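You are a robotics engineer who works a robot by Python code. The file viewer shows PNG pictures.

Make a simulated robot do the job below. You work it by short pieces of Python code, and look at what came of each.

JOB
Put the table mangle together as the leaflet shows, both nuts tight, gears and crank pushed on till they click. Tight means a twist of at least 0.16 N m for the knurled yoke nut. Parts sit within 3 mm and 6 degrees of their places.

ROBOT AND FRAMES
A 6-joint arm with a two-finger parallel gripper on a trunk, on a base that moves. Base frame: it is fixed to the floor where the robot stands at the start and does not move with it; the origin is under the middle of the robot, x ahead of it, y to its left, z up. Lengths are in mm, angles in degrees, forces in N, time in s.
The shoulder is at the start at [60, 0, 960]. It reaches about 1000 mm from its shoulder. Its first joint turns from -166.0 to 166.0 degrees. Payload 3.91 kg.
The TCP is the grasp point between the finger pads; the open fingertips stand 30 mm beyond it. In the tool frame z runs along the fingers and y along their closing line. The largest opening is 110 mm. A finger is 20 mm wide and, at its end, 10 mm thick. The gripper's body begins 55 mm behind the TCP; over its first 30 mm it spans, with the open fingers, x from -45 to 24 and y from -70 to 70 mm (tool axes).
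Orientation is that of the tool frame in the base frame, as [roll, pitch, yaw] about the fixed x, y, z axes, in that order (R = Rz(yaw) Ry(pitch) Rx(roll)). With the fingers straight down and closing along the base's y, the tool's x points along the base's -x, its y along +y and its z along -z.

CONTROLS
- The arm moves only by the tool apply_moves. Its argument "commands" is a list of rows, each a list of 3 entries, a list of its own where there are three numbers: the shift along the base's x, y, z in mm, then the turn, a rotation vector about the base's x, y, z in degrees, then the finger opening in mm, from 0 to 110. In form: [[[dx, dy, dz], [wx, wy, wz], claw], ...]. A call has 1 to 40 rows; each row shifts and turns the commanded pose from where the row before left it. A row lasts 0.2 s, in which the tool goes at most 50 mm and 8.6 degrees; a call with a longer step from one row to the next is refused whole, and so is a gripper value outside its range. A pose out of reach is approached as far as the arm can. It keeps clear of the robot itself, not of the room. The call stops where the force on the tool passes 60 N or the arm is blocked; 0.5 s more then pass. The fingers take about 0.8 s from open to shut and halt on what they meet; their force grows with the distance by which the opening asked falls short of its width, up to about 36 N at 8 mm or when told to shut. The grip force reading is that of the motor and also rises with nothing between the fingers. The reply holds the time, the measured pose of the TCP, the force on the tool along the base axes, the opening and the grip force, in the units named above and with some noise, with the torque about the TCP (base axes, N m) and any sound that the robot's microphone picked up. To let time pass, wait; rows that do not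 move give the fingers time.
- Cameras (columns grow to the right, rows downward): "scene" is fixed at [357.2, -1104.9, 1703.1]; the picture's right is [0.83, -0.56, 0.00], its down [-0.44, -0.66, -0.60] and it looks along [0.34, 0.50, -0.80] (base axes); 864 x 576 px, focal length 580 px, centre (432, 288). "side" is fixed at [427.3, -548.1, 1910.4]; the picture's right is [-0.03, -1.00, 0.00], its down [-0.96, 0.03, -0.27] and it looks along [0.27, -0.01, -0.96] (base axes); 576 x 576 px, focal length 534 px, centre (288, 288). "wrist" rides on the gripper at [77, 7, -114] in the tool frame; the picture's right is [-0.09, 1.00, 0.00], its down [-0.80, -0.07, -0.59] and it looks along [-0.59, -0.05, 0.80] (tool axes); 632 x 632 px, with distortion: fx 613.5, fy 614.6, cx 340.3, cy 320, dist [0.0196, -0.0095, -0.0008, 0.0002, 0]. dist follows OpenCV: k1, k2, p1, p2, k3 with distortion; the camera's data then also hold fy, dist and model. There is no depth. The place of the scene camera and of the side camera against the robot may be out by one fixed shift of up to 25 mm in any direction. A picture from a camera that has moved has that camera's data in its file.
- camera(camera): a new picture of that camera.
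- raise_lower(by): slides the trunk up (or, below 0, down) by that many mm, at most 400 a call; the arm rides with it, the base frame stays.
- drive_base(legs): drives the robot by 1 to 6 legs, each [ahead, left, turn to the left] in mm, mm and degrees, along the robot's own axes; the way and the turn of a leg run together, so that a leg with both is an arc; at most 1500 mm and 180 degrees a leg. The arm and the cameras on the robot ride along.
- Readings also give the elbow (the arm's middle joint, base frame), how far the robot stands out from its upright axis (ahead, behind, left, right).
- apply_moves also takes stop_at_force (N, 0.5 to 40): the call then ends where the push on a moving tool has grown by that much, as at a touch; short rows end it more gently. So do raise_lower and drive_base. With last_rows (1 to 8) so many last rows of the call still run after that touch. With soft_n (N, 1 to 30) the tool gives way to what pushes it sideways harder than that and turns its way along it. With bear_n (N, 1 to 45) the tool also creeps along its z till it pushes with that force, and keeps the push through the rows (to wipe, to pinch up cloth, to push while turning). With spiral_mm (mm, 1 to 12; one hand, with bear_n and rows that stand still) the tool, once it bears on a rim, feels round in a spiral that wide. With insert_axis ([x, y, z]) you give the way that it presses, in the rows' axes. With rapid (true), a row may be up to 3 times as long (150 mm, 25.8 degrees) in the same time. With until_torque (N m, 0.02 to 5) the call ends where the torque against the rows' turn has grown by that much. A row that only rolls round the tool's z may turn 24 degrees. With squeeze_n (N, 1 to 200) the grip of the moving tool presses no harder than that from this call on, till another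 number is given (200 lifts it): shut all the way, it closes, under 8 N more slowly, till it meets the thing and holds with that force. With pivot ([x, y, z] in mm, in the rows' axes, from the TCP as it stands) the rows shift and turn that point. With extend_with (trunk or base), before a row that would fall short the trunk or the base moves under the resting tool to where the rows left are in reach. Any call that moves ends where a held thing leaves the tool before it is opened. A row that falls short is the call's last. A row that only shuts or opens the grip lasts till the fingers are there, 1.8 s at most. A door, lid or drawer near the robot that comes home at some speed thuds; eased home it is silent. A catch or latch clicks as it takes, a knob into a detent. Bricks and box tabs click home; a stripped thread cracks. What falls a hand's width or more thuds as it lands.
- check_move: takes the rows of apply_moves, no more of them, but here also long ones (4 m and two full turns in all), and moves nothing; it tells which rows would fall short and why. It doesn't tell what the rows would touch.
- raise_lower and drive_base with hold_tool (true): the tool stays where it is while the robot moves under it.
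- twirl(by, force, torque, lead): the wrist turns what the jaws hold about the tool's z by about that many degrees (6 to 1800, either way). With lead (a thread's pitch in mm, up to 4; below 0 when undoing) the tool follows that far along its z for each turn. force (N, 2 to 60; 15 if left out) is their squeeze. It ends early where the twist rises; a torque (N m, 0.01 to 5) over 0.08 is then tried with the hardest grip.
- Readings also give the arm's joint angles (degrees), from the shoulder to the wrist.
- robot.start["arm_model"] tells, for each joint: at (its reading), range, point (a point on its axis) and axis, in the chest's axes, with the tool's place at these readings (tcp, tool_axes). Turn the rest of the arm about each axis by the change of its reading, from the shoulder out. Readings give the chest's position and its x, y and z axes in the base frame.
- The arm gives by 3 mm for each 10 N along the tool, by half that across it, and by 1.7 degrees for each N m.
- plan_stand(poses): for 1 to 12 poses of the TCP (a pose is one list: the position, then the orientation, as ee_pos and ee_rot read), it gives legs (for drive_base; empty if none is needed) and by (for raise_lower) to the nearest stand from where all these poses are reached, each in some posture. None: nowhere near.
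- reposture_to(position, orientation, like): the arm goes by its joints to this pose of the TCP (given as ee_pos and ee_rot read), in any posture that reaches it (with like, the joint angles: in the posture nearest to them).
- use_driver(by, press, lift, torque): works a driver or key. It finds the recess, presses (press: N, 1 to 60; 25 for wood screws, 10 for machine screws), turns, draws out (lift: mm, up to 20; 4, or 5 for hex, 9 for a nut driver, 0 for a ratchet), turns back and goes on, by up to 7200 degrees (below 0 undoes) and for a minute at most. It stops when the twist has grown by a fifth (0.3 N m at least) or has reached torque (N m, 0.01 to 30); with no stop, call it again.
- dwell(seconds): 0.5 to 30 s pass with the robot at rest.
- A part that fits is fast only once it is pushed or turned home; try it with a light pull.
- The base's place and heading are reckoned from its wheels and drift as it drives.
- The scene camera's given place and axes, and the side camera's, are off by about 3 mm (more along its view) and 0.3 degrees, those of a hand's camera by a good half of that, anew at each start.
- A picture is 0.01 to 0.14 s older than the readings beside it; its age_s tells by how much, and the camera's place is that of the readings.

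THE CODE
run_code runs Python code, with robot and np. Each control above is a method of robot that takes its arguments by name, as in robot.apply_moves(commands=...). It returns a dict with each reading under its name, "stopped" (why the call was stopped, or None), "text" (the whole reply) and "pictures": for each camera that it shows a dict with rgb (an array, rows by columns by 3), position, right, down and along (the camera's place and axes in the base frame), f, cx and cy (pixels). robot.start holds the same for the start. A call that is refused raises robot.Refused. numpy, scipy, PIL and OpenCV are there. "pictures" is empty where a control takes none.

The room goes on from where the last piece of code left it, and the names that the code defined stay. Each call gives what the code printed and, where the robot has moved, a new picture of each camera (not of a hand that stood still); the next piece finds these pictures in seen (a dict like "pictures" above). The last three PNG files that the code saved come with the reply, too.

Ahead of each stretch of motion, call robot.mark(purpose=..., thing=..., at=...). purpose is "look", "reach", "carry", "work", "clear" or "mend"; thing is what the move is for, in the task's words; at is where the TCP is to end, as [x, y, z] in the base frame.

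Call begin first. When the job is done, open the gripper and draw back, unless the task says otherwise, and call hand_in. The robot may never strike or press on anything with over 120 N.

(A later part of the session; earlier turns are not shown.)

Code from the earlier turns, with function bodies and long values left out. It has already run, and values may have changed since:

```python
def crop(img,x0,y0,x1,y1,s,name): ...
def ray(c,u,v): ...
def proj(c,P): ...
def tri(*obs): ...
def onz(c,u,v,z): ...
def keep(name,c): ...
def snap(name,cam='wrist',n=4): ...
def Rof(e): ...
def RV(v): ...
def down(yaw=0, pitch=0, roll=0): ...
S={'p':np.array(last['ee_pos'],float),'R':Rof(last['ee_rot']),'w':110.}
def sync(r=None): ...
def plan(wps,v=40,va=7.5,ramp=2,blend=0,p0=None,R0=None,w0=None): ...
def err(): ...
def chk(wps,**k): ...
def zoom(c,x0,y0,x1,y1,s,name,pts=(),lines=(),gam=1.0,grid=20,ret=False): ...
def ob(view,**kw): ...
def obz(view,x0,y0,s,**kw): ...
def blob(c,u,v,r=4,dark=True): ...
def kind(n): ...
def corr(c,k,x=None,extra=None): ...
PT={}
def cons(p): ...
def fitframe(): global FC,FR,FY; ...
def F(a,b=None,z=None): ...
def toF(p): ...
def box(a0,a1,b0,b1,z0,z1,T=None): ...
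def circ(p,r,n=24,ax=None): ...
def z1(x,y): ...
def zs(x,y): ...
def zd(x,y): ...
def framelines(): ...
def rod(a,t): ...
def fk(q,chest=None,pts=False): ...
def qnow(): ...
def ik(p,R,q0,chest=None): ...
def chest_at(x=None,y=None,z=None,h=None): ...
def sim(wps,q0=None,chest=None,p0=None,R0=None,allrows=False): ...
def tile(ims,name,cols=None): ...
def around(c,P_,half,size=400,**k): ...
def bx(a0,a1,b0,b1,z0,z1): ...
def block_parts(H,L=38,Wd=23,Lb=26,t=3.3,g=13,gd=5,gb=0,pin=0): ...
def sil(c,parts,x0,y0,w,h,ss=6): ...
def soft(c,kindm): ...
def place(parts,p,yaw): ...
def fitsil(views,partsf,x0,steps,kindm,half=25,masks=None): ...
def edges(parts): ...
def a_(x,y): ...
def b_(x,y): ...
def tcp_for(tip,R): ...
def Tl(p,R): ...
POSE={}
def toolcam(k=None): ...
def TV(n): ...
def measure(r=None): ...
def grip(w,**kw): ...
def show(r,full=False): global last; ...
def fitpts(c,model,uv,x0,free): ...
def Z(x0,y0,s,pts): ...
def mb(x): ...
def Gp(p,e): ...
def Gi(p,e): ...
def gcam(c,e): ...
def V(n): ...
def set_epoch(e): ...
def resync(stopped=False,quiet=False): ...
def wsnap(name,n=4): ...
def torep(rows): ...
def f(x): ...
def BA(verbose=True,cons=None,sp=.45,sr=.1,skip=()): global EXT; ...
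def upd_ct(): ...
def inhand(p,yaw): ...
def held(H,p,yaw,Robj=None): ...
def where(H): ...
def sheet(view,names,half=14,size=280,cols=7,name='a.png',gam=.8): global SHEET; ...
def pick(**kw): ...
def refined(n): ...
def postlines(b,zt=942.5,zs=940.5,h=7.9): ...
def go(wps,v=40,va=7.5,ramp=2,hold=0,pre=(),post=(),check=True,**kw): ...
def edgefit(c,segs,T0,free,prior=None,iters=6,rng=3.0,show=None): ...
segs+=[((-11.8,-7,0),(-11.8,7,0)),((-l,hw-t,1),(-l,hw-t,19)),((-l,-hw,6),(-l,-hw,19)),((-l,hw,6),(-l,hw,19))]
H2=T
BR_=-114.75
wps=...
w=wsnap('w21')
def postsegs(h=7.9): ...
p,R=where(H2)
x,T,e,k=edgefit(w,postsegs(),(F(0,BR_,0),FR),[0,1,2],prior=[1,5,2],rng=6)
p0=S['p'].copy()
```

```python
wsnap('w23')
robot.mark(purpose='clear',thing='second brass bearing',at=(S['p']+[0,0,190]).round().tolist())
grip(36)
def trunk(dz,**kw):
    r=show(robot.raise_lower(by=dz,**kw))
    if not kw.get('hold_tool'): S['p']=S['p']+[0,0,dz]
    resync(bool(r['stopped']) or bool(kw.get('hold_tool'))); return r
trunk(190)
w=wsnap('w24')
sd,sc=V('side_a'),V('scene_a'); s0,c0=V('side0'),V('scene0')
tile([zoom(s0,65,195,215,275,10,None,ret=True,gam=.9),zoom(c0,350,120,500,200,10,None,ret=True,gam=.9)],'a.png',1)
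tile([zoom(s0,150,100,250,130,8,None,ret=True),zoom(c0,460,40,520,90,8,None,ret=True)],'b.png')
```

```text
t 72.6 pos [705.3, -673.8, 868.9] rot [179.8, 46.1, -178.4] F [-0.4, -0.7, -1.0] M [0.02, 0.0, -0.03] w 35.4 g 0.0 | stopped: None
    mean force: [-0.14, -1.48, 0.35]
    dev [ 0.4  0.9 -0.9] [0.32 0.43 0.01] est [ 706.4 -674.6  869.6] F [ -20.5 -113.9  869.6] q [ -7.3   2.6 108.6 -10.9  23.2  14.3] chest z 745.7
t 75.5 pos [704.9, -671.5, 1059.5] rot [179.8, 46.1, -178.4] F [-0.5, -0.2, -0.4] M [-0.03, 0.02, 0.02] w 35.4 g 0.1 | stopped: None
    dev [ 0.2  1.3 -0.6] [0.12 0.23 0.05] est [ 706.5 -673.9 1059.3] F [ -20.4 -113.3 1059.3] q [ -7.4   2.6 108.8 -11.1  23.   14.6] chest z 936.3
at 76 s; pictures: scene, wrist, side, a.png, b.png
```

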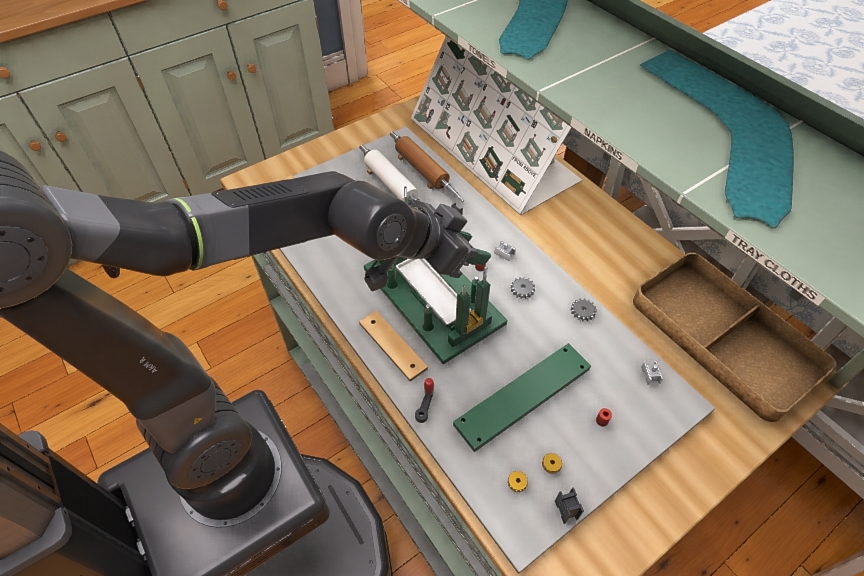

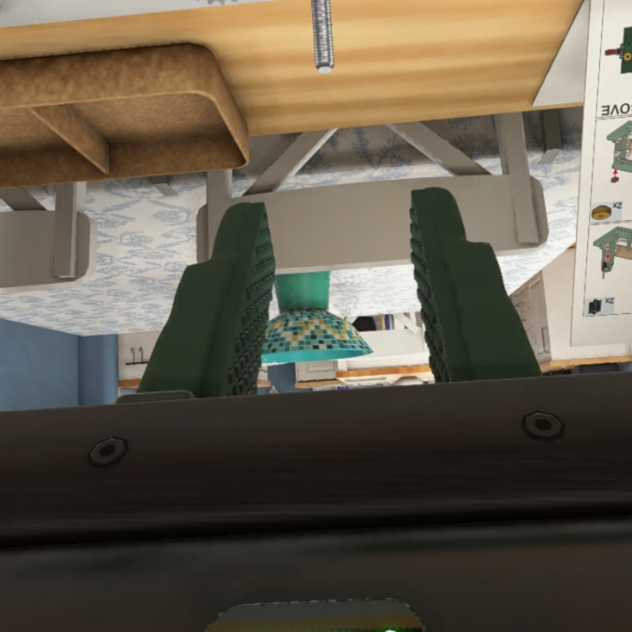

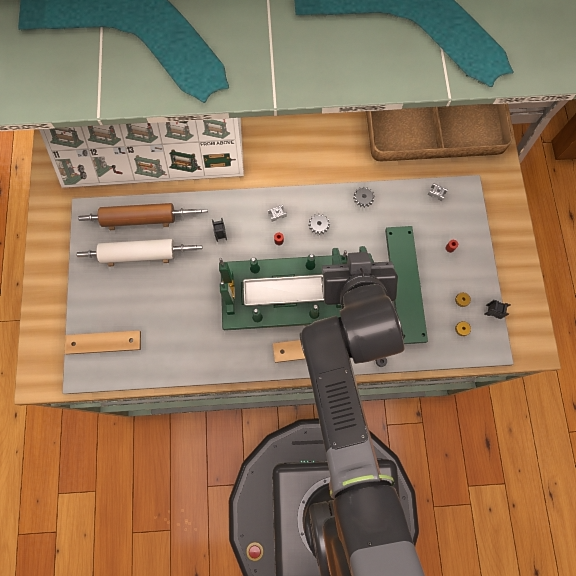

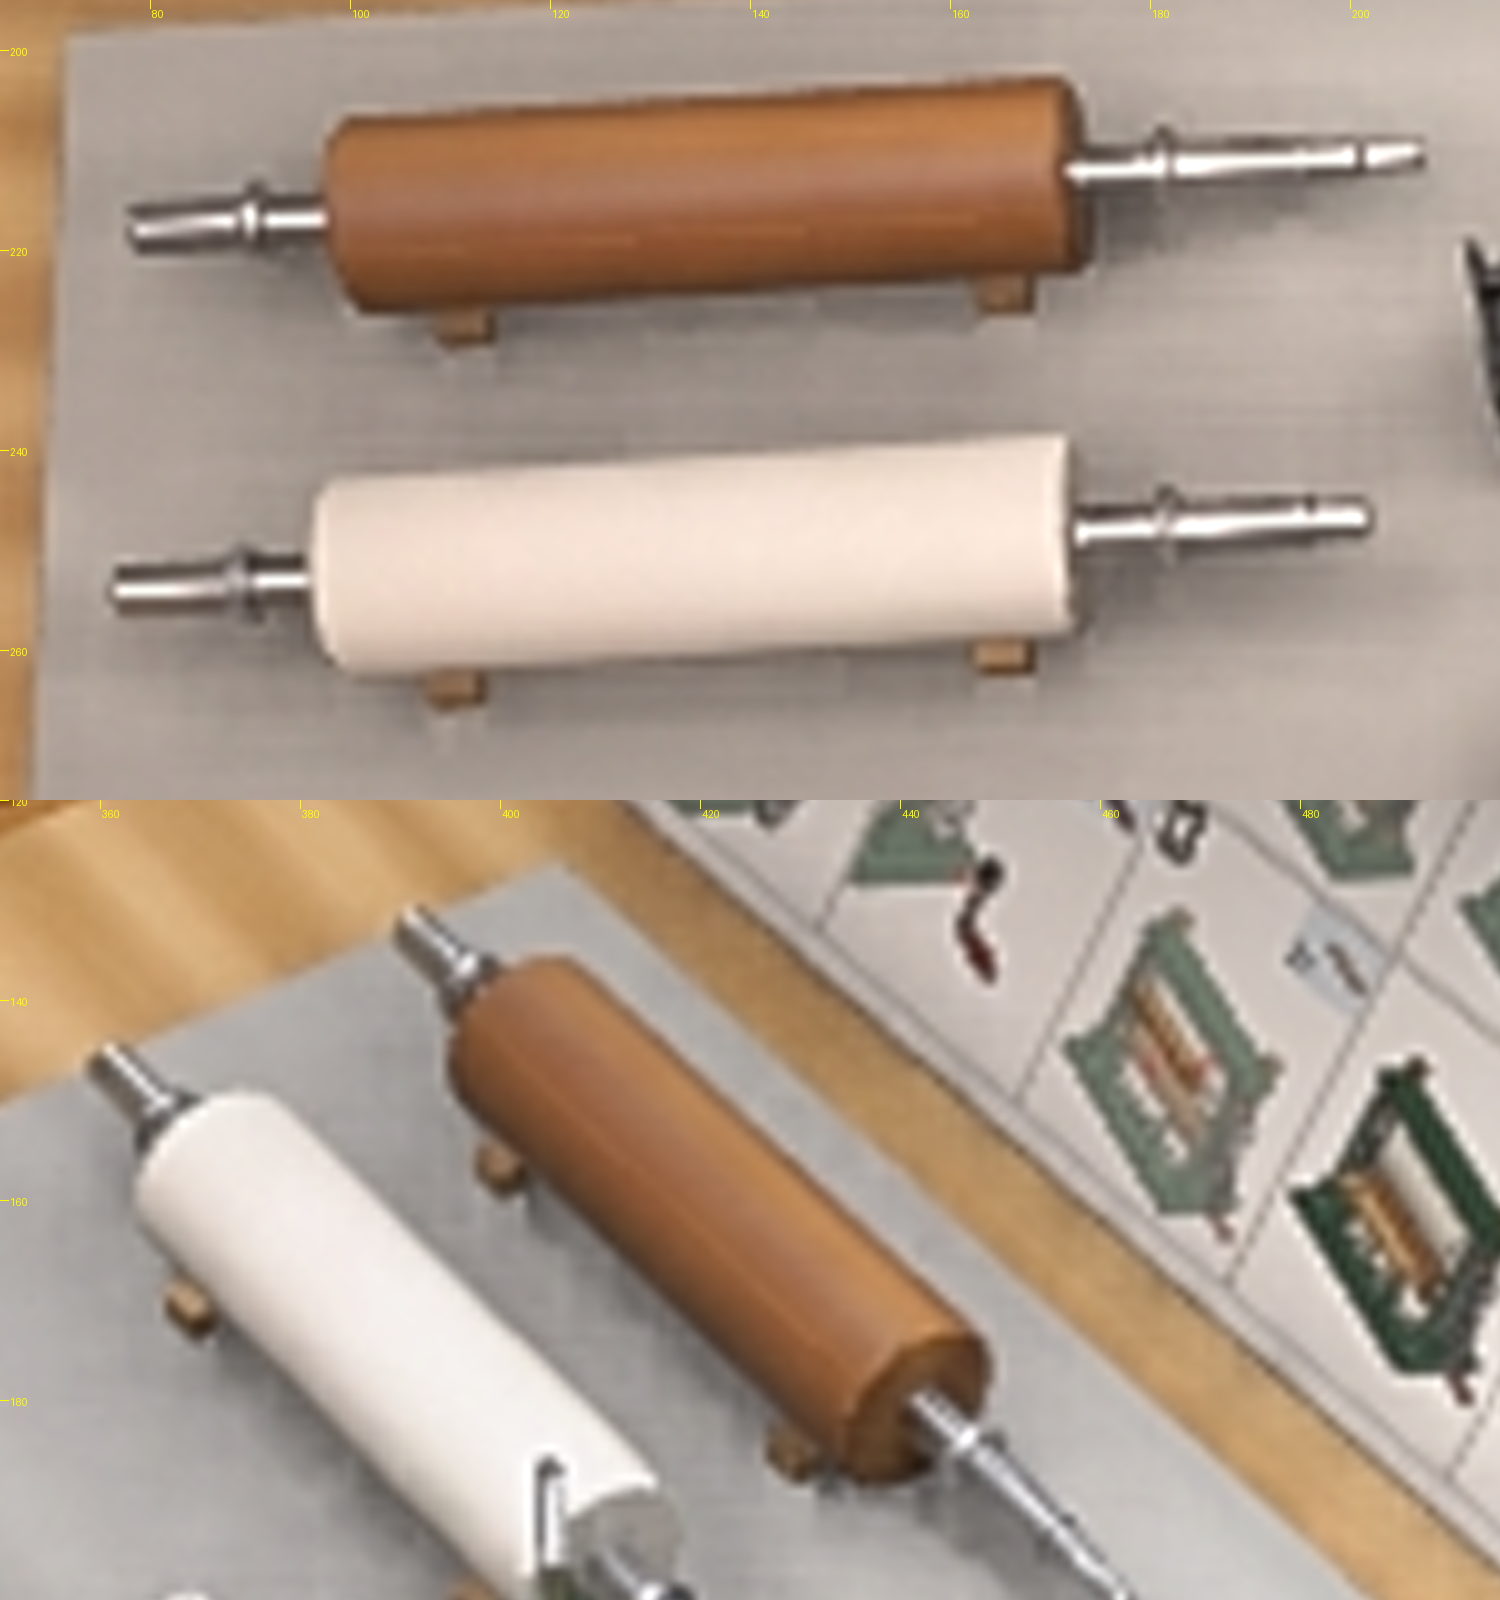

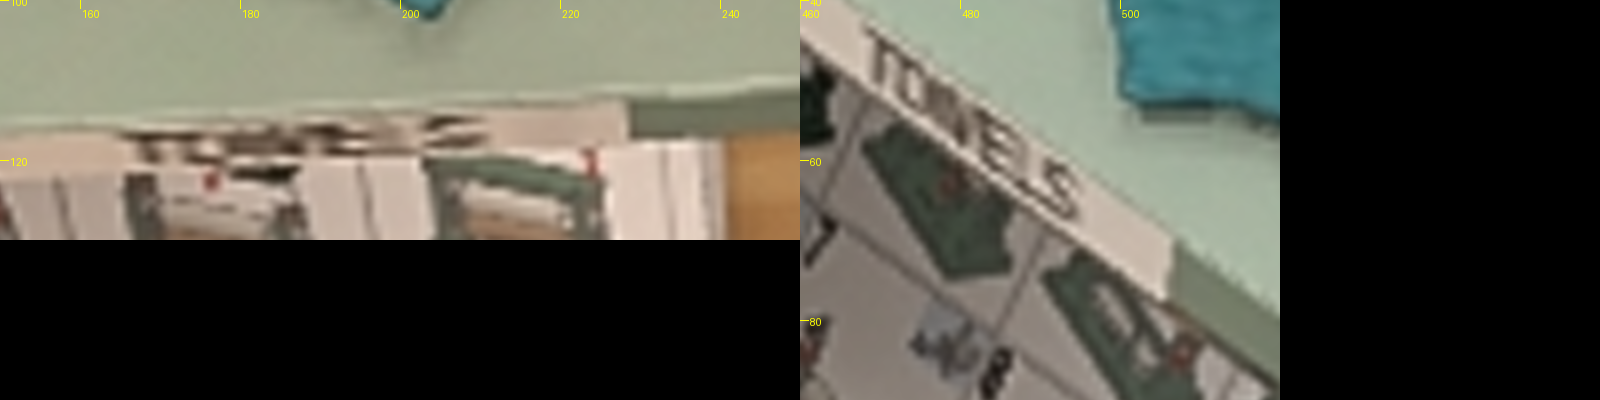

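```python
print('shelf',tri((s0,150+628/8,100+98/8),(c0,460+375/8,40+240/8)),tri((s0,150+629/8,100+139/8),(c0,460+364/8,40+299/8)))
ZR=815.8
def sp(x,y,z=ZR): return onz(s0,65+x/10,195+y/10,z)
RB=np.array([sp(128,227),sp(255,220),sp(1163,163),sp(1425,155)]);RW=np.array([sp(108,590),sp(243,585),sp(1168,526),sp(1373,515)])
print(RB,RW,PT['bcol'],PT['btip'],PT['wcol'],PT['wtip'])
w4=V('w4'); print('w4 white left collar/tip',onz(w4,(872)/1.5,313/1.5,ZR),onz(w4,936/1.5,310/1.5,ZR))
print('radius',sp(700,97)-sp(700,294),sp(700,459)-sp(700,656))
for R_ in(RB,RW): d=R_[0]-R_[3]; print(np.degrees(np.arctan2(-d[0],d[1])),np.linalg.norm(R_[1]-R_[2]),(R_[1]+R_[2])/2)
def rollgrip(c,yaw,tilt,depth=8):
    R=RV([0,0,yaw])*RV([0,-tilt,0])*down(90); return np.array(c)+R.apply([0,0,depth-30]),R
cb=(RB[1]+RB[2])/2; pg,Rg=rollgrip(cb,2,20); print(pg)
wps=[([740,-480,1055],down(35,20),60),([800,-300,985],RV([0,-20,0])*down(85),62),(pg-Rg.apply([0,0,110]),Rg,64)]
sim(wps+[(pg,Rg,60),(pg+[-20,0,60],Rg,60),(pg+[-90,-10,190],Rg,60),(F(60,0,1034),down(92),0),(F(0,0,1034),down(92),0),(F(0,0,880),down(92),0)])
```

```text
shelf (array([ 921.1, -479.3, 1169.3]), [0.5, 0.5]) (array([ 921.1, -478.1, 1155.3]), [0.5, 0.5])
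[[ 902.6 -110.7  815.8]
 [ 903.4 -138.5  815.8]
 [ 911.  -338.4  815.8]
 [ 911.2 -396.4  815.8]] [[ 817.9 -112.6  815.8]
 [ 818.1 -141.6  815.8]
 [ 825.6 -341.4  815.8]
 [ 826.8 -385.8  815.8]] [ 909.02194303 -339.32791822  815.78247482] [ 911.64422308 -396.17155798  815.30331294] [ 824.12802973 -342.1492689   816.75336561] [ 826.13234457 -385.3520199   816.10438886]
w4 white left collar/tip [ 818.4 -141.9  815.8] [ 817.5 -113.5  815.8]
radius [47.1  2.1  0. ] [45.3  2.   0. ]
1.7241685668439968 200.04442006714407 [ 907.2  -238.45  815.8 ]
1.8658571136910551 199.94071621358165 [ 821.85 -241.5   815.8 ]
[ 899.68014053 -238.71259928  836.47323766]
[ 740. -480. 1055.] q [-25.  19.  80.   4.  61. -10.] min|J5| 23.0 maxstep 4.0    wrist [ 683. -520. 1248.] elbow [ 342. -613. 1359.]
[ 800. -300.  985.] q [-42.  41.  63. -15.  62. -37.] min|J5| 60.0 maxstep 2.0    wrist [ 730. -300. 1178.] elbow [ 437. -487. 1295.]
[ 862. -240.  940.] q [-42.  54.  45. -14.  66. -45.] min|J5| 62.0 maxstep 4.0    wrist [ 792. -242. 1132.] elbow [ 494. -434. 1227.]
[ 900. -239.  836.] q [-40.  64.  43. -15.  58. -45.] min|J5| 58.0 maxstep 2.0    wrist [ 830. -241. 1029.] elbow [ 536. -413. 1167.]
[ 880. -239.  896.] q [-42.  59.  44. -14.  62. -45.] min|J5| 58.0 maxstep 2.0    wrist [ 810. -241. 1089.] elbow [ 513. -424. 1203.]
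[ 810. -249. 1026.] q [-45.  45.  49. -14.  72. -44.] min|J5| 62.0 maxstep 2.0    wrist [ 740. -251. 1219.] elbow [ 445. -462. 1278.]
[ 783. -558. 1034.] q [-17.  31.  66.   0.  83. -75.] min|J5| 72.0 maxstep 2.0    wrist [ 783. -558. 1239.] elbow [ 428. -600. 1332.]
[ 723. -560. 1034.] q [-19.  23.  77.   0.  80. -73.] min|J5| 80.0 maxstep 3.0    wrist [ 723. -560. 1239.] elbow [ 375. -612. 1352.]
[ 723. -560.  880.] q [-19.  33.  90.   0.  57. -73.] min|J5| 57.0 maxstep 3.0    wrist [ 723. -560. 1085.] elbow [ 443. -589. 1323.]
at 76 s; pictures: none, as the robot has not moved
```

```python
cb=np.array([906.6,-239.0,ZR]); pg,Rg=rollgrip(cb,FY,20)
robot.mark(purpose='reach',thing='brown roller',at=pg.round().tolist())
go([([740,-480,1055],down(35,20),60),([805,-300,990],RV([0,-20,0])*down(85),64),(pg-Rg.apply([0,0,110]),Rg,64)],hold=1)
w=wsnap('w25')
def rollerlines(c,R):
    ax=R*RV([90,0,0]); L=[]
    for b,r in((80,22.7),(-80,22.7),(100,7.5),(-100,7.5),(128,5)): L.append(circ(c+R.apply([0,b,0]),r,ax=ax))
    return L+[c+R.apply(np.array([(0,-158,0),(0,128,0)]))]
zoom(w,180,0,500,400,3,'a.png',lines=rollerlines(cb,FR),gam=.8)
```

```text
t 80.7 pos [859.6, -238.1, 940.4] rot [-160.1, -0.2, -87.8] F [0.9, 0.9, 0.0] M [0.03, 0.0, -0.02] w 63.5 g 0.1 | stopped: None
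    dev [-0.2  1.3  0.8] [-0.23  0.12  0.26] est [ 861.4 -239.8  940.3] F [148.8 315.5 940.3] q [-42.8  54.   45.7 -14.3  65.8 -44.7] chest z 935.3
at 81 s; pictures: scene, wrist, side, a.png
```

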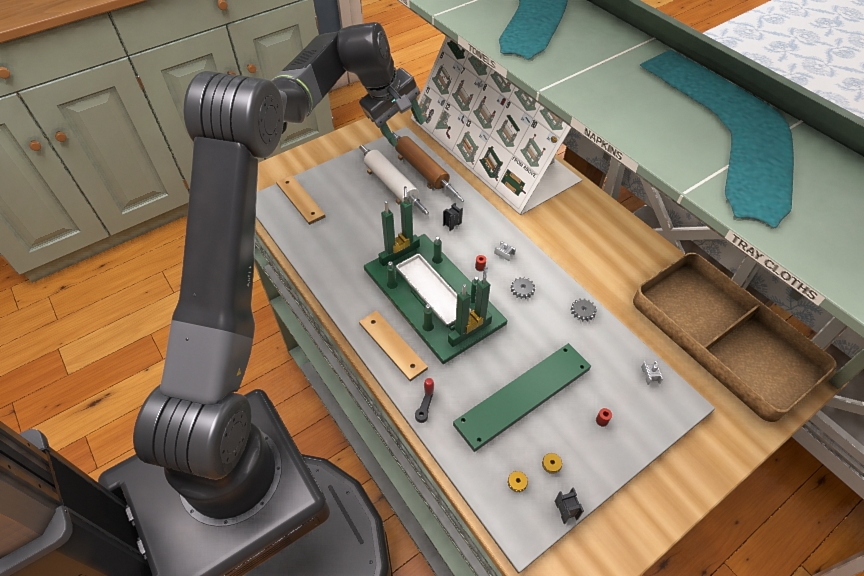

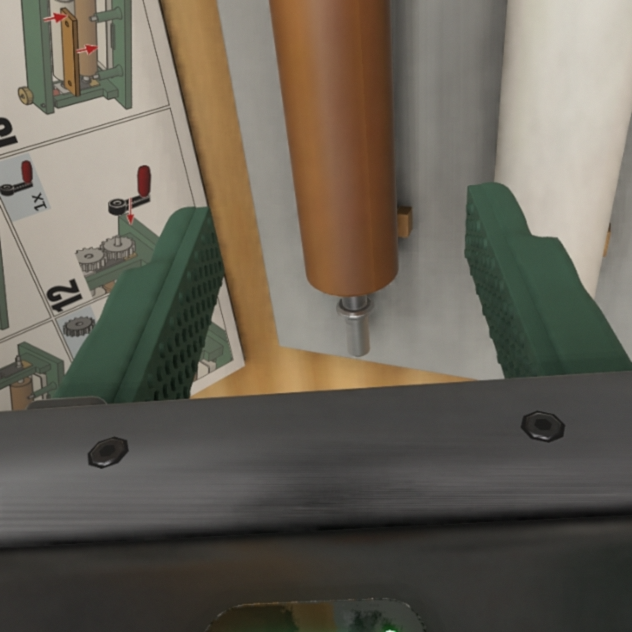

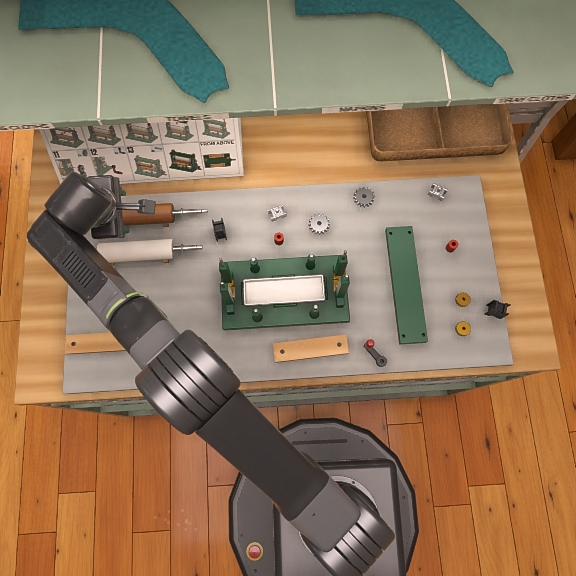

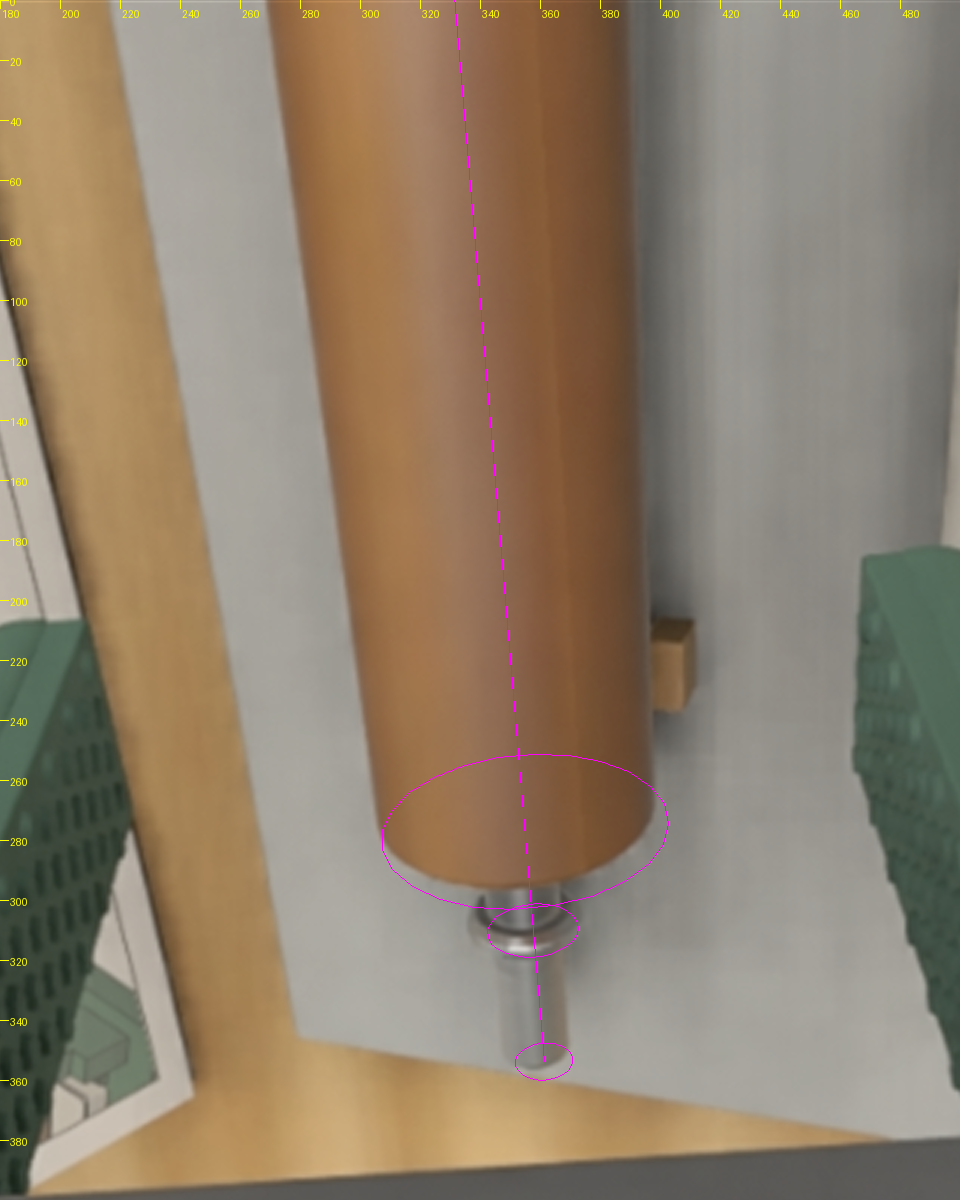

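```python
cl=onz(w,354.3,307.5,ZR); print(cl, onz(w,329.3,2,ZR), onz(w,352,270,ZR))
cb=np.array([907.4,-239.8,ZR]); yb=1.75; pg,Rg=rollgrip(cb,yb,20,depth=9)
go([(pg-Rg.apply([0,0,30]),Rg,60,30),(pg,Rg,56,12)])
grip(0)
w=wsnap('w26')
HB=inhand(cb,yb); print(HB[0],HB[1].as_euler('xyz',degrees=True))
```

```text
[ 905.  -140.3  815.8] [ 908.7 -275.3  815.8] [ 905.2 -162.   815.8]
t 83.2 pos [899.0, -237.7, 833.4] rot [-160.1, -0.2, -88.2] F [0.8, 0.3, 0.1] M [-0.01, 0.02, 0.01] w 56.6 g 0.1 | stopped: None
    dev [-0.3  1.7 -0.8] [-0.2   0.08  0.05] est [ 900.  -239.1  835.1] F [187.5 314.9 835.1] q [-40.7  64.1  43.5 -15.   57.7 -44.2] chest z 935.3
t 84.3 pos [898.8, -236.7, 834.9] rot [-160.0, -0.2, -88.1] F [2.3, 2.1, 0.9] M [0.04, -0.04, -0.03] w 43.4 g 35.7 | stopped: None
    mean force: [0.8, 0.97, 1.0]
    dev [ 0.2  1.6 -0.2] [-0.15 -0.05  0.09] est [ 900.3 -238.7  835.2] F [187.7 315.3 835.2] q [-40.7  64.   43.4 -15.1  57.7 -44.3] chest z 935.3
[ 1.27510455 -0.01689848 20.67401994] [-179.87606005  -20.01010805  -89.91858512]
at 84 s; pictures: scene, wrist, side
```

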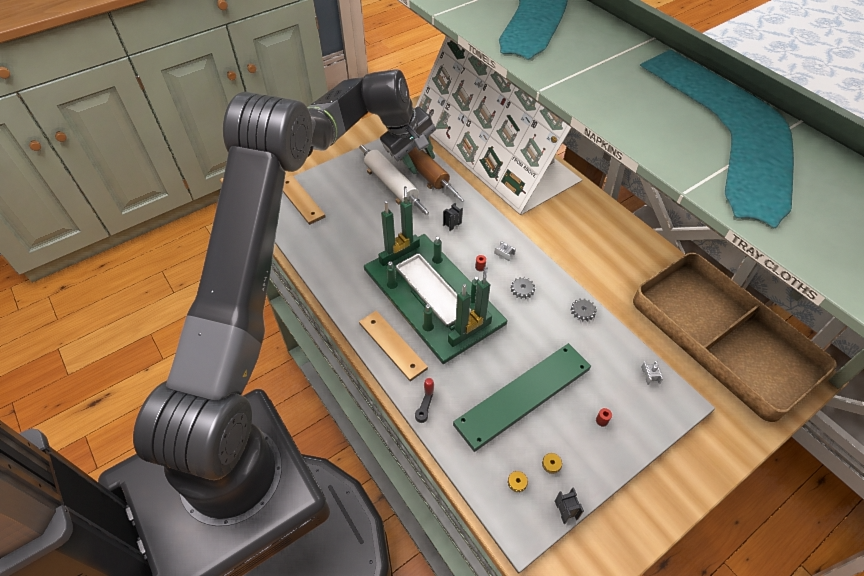

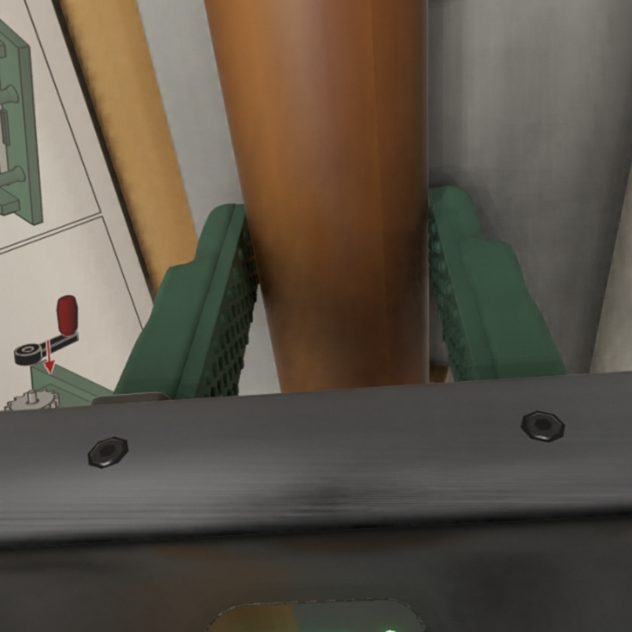

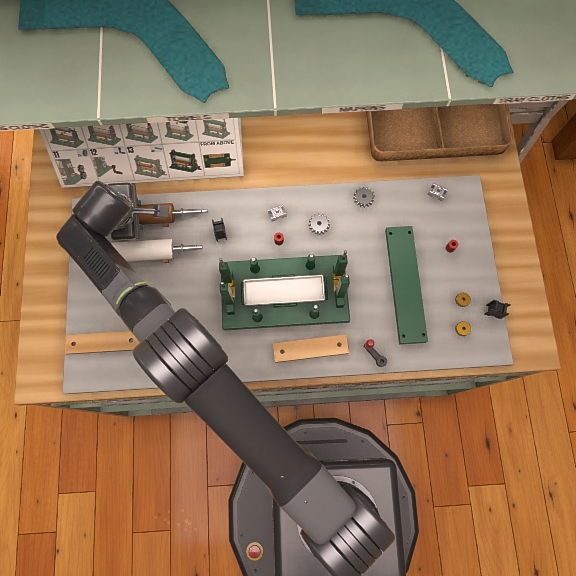

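```python
HB=(np.array([1.8,0,20.7]),down(90).inv())
robot.mark(purpose='carry',thing='brown roller',at=held(HB,F(0,0,854),FY)[0].round().tolist())
p0=S['p'].copy()
def rolled(H,p,tilt): return held(H,p,0,FR*RV([0,-tilt,0]))
wps=[(p0+[-3,0,22],None,0,15),(p0+[-25,0,85],None,0,35),(*rolled(HB,[815,-290,1005],15),0),(*rolled(HB,F(45,60,1018),5),0),(*rolled(HB,F(2,3,1016),0),0,25),(*rolled(HB,F(0,0,1002),0),0,15),(*rolled(HB,F(0,0,900),0),0,28),(*rolled(HB,F(0,0,869),0),0,14)]
sim(wps)
go(wps,hold=1)
w=wsnap('w27'); p,R=where(HB); print(toF(p),R.as_euler('xyz',degrees=True))
sd2=corr(snap('side_t','side',6),'side'); sc2=corr(snap('scene_t','scene',6),'scene')
def rollerlines(c,R):
    ax=R*RV([90,0,0]); L=[]
    for b,r in((78,22),(-78,22),(100,9),(-100,9),(128,6)): L.append(circ(c+R.apply([0,b,0]),r,ax=ax))
    return L+[c+R.apply(np.array([(0,-158,0),(0,128,0)]))]
L=rollerlines(p,R)+[F(np.array([(-12,s*103.2,855.5),(12,s*103.2,855.5)])) for s in(-1,1)]
tile([around(c,F(0,s*108,865),24,480,gam=.75,lines=l) for l in((),L) for c,s in((sd2,1),(sd2,-1),(sc2,1),(sc2,-1))],'a.png',4)
```

```text
[ 897. -239.  857.] q [-41.  62.  43. -15.  60. -45.] min|J5| 58.0 maxstep 1.0    wrist [ 827. -241. 1050.] elbow [ 531. -416. 1178.]
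[ 875. -239.  920.] q [-42.  56.  44. -14.  64. -45.] min|J5| 60.0 maxstep 3.0    wrist [ 805. -241. 1113.] elbow [ 506. -428. 1214.]
[ 810. -288. 1025.] q [-41.  42.  51. -10.  75. -48.] min|J5| 64.0 maxstep 2.0    wrist [ 756. -290. 1223.] elbow [ 449. -481. 1286.]
[ 764. -497. 1039.] q [-24.  28.  70.  -2.  78. -67.] min|J5| 74.0 maxstep 2.0    wrist [ 746. -497. 1243.] elbow [ 401. -585. 1340.]
[ 725. -555. 1037.] q [-19.  23.  76.   0.  80. -72.] min|J5| 78.0 maxstep 2.0    wrist [ 725. -555. 1242.] elbow [ 376. -609. 1351.]
[ 723. -558. 1023.] q [-19.  23.  78.   0.  78. -73.] min|J5| 78.0 maxstep 2.0    wrist [ 723. -558. 1228.] elbow [ 378. -609. 1350.]
[ 723. -558.  921.] q [-19.  30.  87.   0.  63. -73.] min|J5| 63.0 maxstep 4.0    wrist [ 723. -558. 1126.] elbow [ 420. -595. 1334.]
[ 723. -558.  890.] q [-19.  32.  89.   0.  58. -73.] min|J5| 58.0 maxstep 2.0    wrist [ 723. -558. 1095.] elbow [ 437. -589. 1326.]
t 89.6 pos [723.2, -558.7, 890.8] rot [179.9, -0.1, -88.0] F [-0.3, -0.2, -4.7] M [-0.03, -0.02, -0.02] w 43.4 g 35.8 | stopped: None
    dev [ 1.5 -0.9  0.8] [-0.05  0.1   0.05] est [ 723.9 -558.8  890.1] F [  0.8   1.3 890.1] q [-19.1  32.2  89.4   0.   58.4 -72.3] chest z 935.4
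[  0.77443225  -0.56037545 869.44425385] [-0.0335077   0.07035313  1.94083266]
at 90 s; pictures: scene, wrist, side, a.png
```

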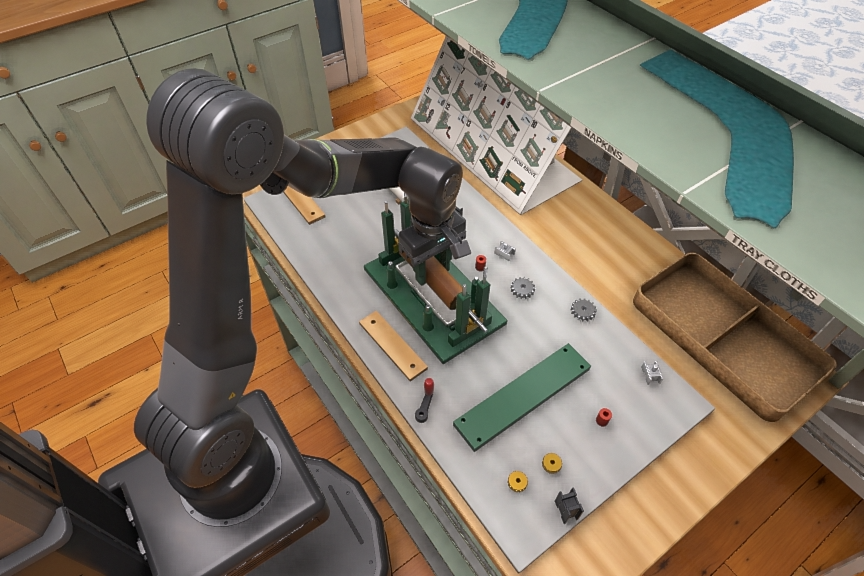

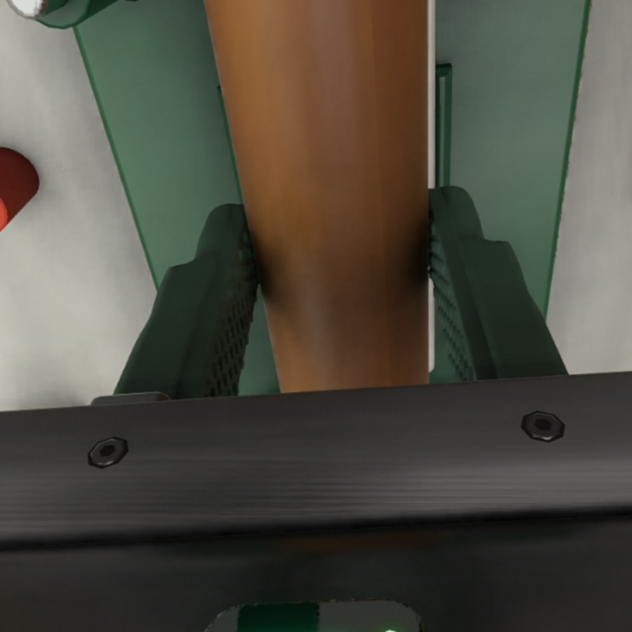

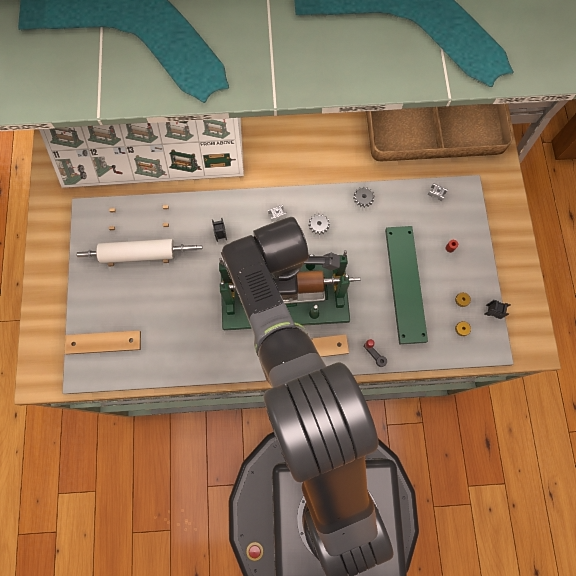

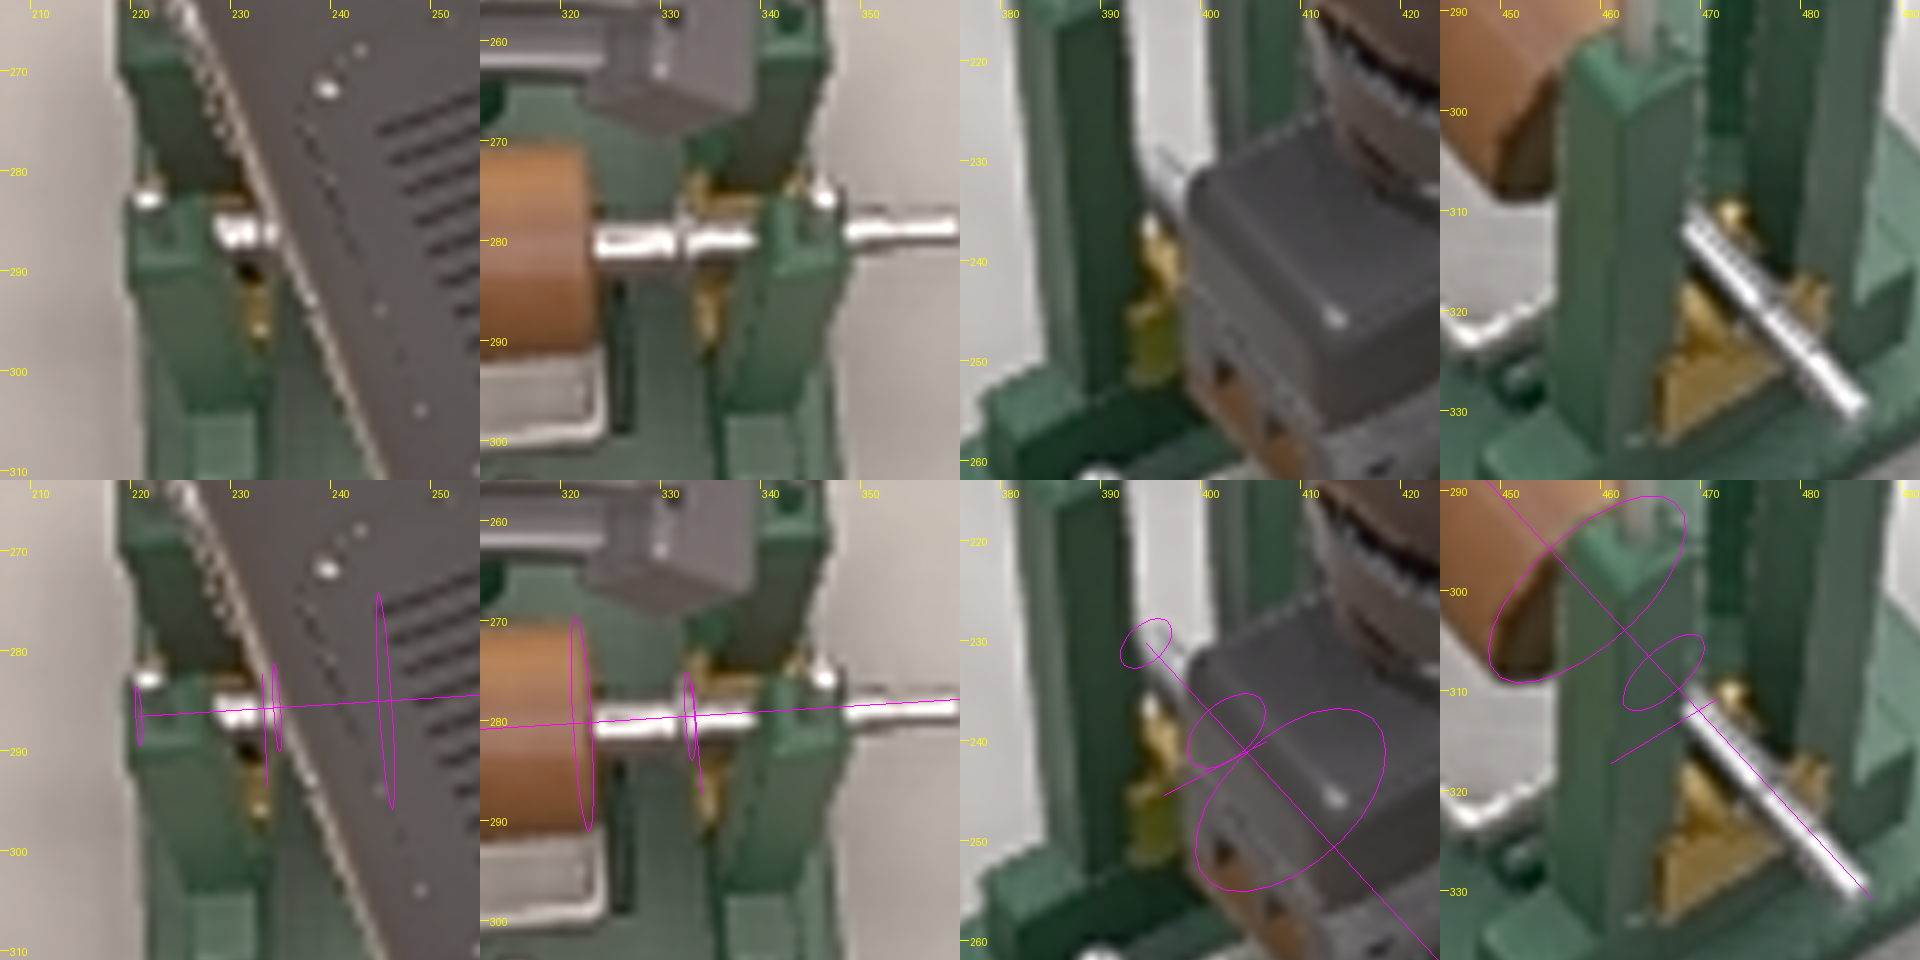

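```python
p0=S['p'].copy()
go([(p0+FR.apply([-0.3,-0.3,-4]),None,0,4),(p0+FR.apply([-0.3,-0.3,-22]),None,0,2.5)],ramp=1,stop_at_force=11)
print(toF(where(HB)[0]))
```

```text
t 91.7 pos [723.3, -559.9, 879.3] rot [180.0, -0.1, -88.0] F [0.6, -0.6, -3.9] M [-0.06, 0.01, -0.03] w 43.4 g 36.5 | stopped: stopped in row 8: the force on the tool changed by as much as was asked; the commanded pose now lies on the row's line, as far along as the tool got
    stopped in row 8: the force on the tool changed by as much as was asked; the commanded pose now lies on the row's line, as far along as the tool got
    dev [ 1.7 -2.2 11.1] [-0.09  0.01  0.05] est [ 724.9 -561.   879. ] F [  1.7  -1.  879. ] q [-18.9  33.   90.2  -0.1  56.8 -72.5] chest z 935.2
[  1.68593316  -2.80867262 858.29475772]
at 92 s; pictures: scene, wrist, side
```

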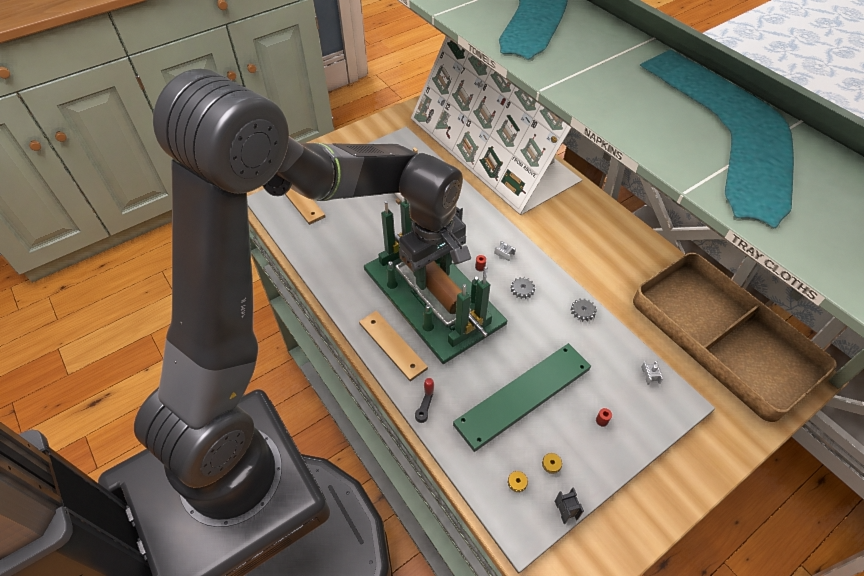

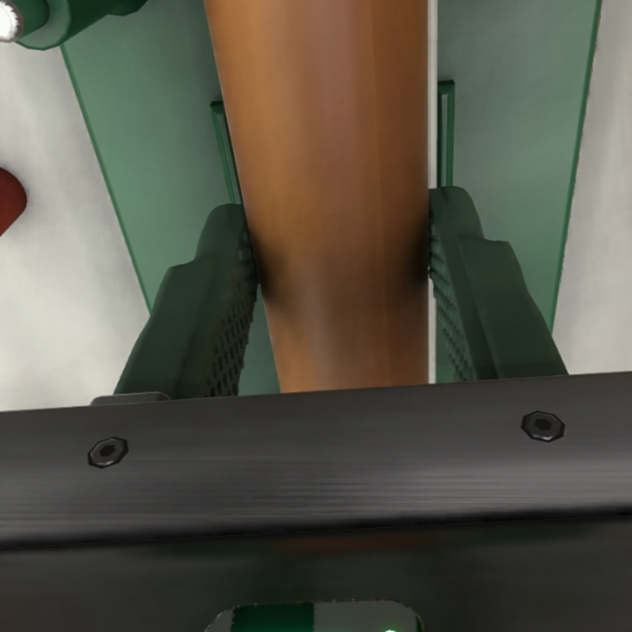

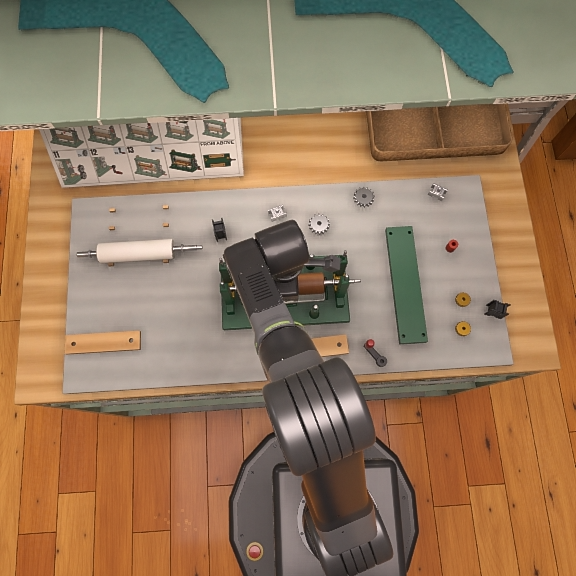

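```python
w=wsnap('w28')
ribs=[((s*35,-22,816.5),(s*35,-3,816.5)) for s in(1,-1)]+[((s*30.5,-25,816.5),(s*35,-25,816.5)) for s in(-1,)]+[((s*74,-30,812.5),(s*74,40,812.5)) for s in(1,-1)]
for n in('w27','w28'):
    x,T,e,k=edgefit(V(n),ribs,(F(0,0,0),FR),[0,1,2],prior=[5,5,1],rng=6); print(n,x.round(2),e,k,'roller',toF(POSE[n][0]+POSE[n][1].apply(HB[0]))-x[:3])
p,R=where(HB)
sd2=corr(snap('side_t','side',6),'side'); sc2=corr(snap('scene_t','scene',6),'scene')
L=rollerlines(F(0,0,854.6),FR)
tile([around(c,F(0,s*115,858),24,480,gam=.75,lines=l) for l in((),L) for c,s in((sd2,1),(sd2,-1),(sc2,-1))],'a.png',3)
zoom(w,0,0,632,200,2.5,'b.png',lines=[T[1].apply(np.array(s))+T[0] for s in ribs],pts=[PT['pegBR']],gam=.7)
```

```text
w27 [ 0.67 -0.92 -1.29  0.    0.    0.  ] 0.24 182/182 roller [  0.1057578    0.3555332  870.73373973]
w28 [ 2.42 -0.14 -1.74  0.    0.    0.  ] 0.22 182/182 roller [ -0.73859546  -2.67158806 860.03092632]
at 92 s; pictures: a.png, b.png
```

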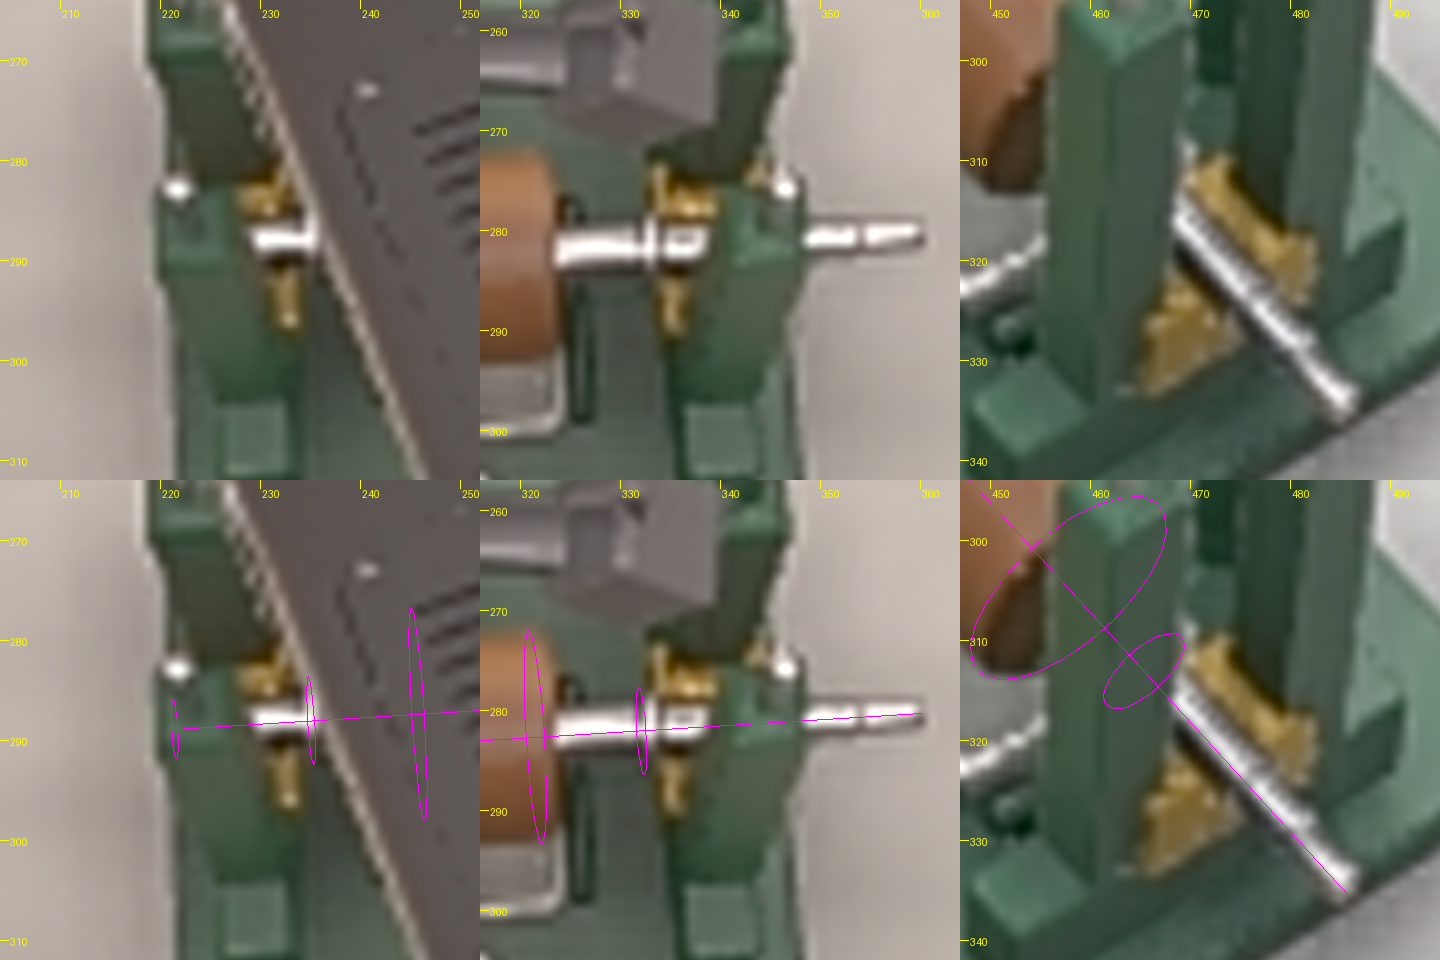

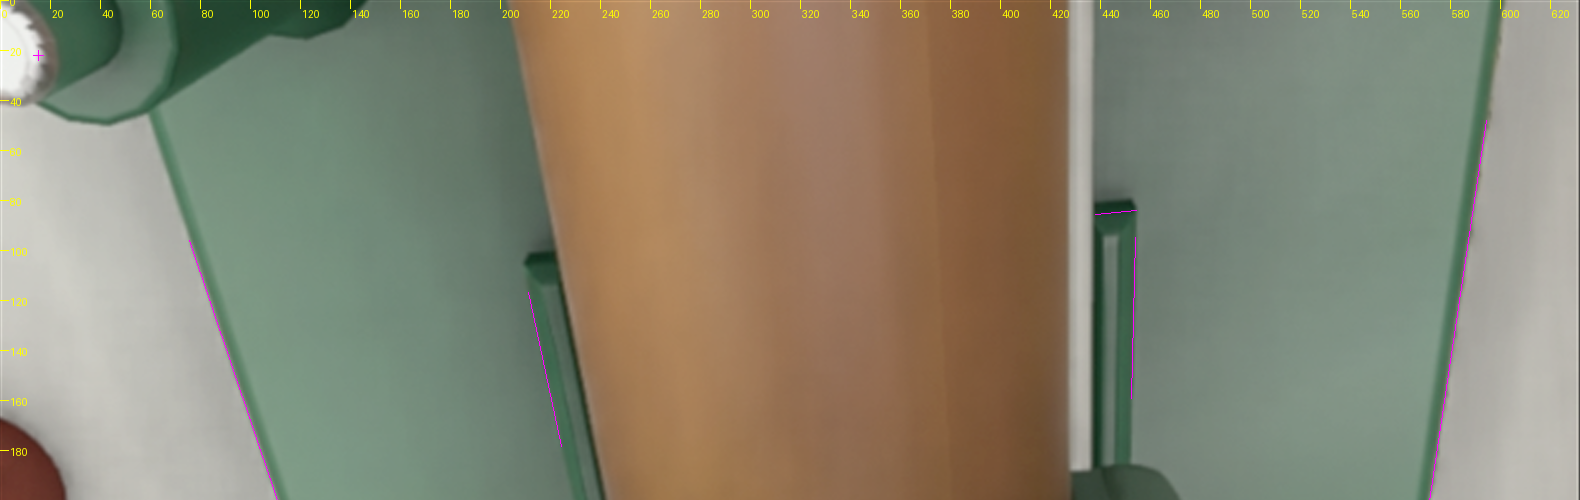

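```python
p0=S['p'].copy()
go([(p0+FR.apply([0.3,1.7,0]),None,0,2),(p0+FR.apply([0.3,1.7,-9]),None,0,1.5)],ramp=1,stop_at_force=12)
print(toF(where(HB)[0]))
w=wsnap('w29');n='w29'
x,T,e,k=edgefit(V(n),ribs,(F(0,0,0),FR),[0,1,2],prior=[5,5,1],rng=6); print(n,x.round(2),e,k,'roller',toF(POSE[n][0]+POSE[n][1].apply(HB[0]))-x[:3])
```

```text
t 93.4 pos [722.8, -558.3, 878.8] rot [179.9, 0.0, -88.0] F [-0.2, -0.3, -3.0] M [0.1, 0.02, 0.04] w 43.4 g 35.9 | stopped: stopped in row 6: the force on the tool changed by as much as was asked; the commanded pose now lies on the row's line, as far along as the tool got
    stopped in row 6: the force on the tool changed by as much as was asked; the commanded pose now lies on the row's line, as far along as the tool got
    dev [-1.   0.   9.3] [ 0.05 -0.02  0.02] est [ 724.1 -559.2  879.3] F [  1.    0.8 879.3] q [-19.1  33.   90.2   0.   56.8 -72.4] chest z 935.3
[  0.9684129   -1.02304484 858.63522881]
w29 [-4.9   0.   13.53  0.    0.    0.  ] 1.51 80/182 roller [  5.86435925  -1.02409346 845.10340468]
at 93 s; pictures: scene, wrist, side
```

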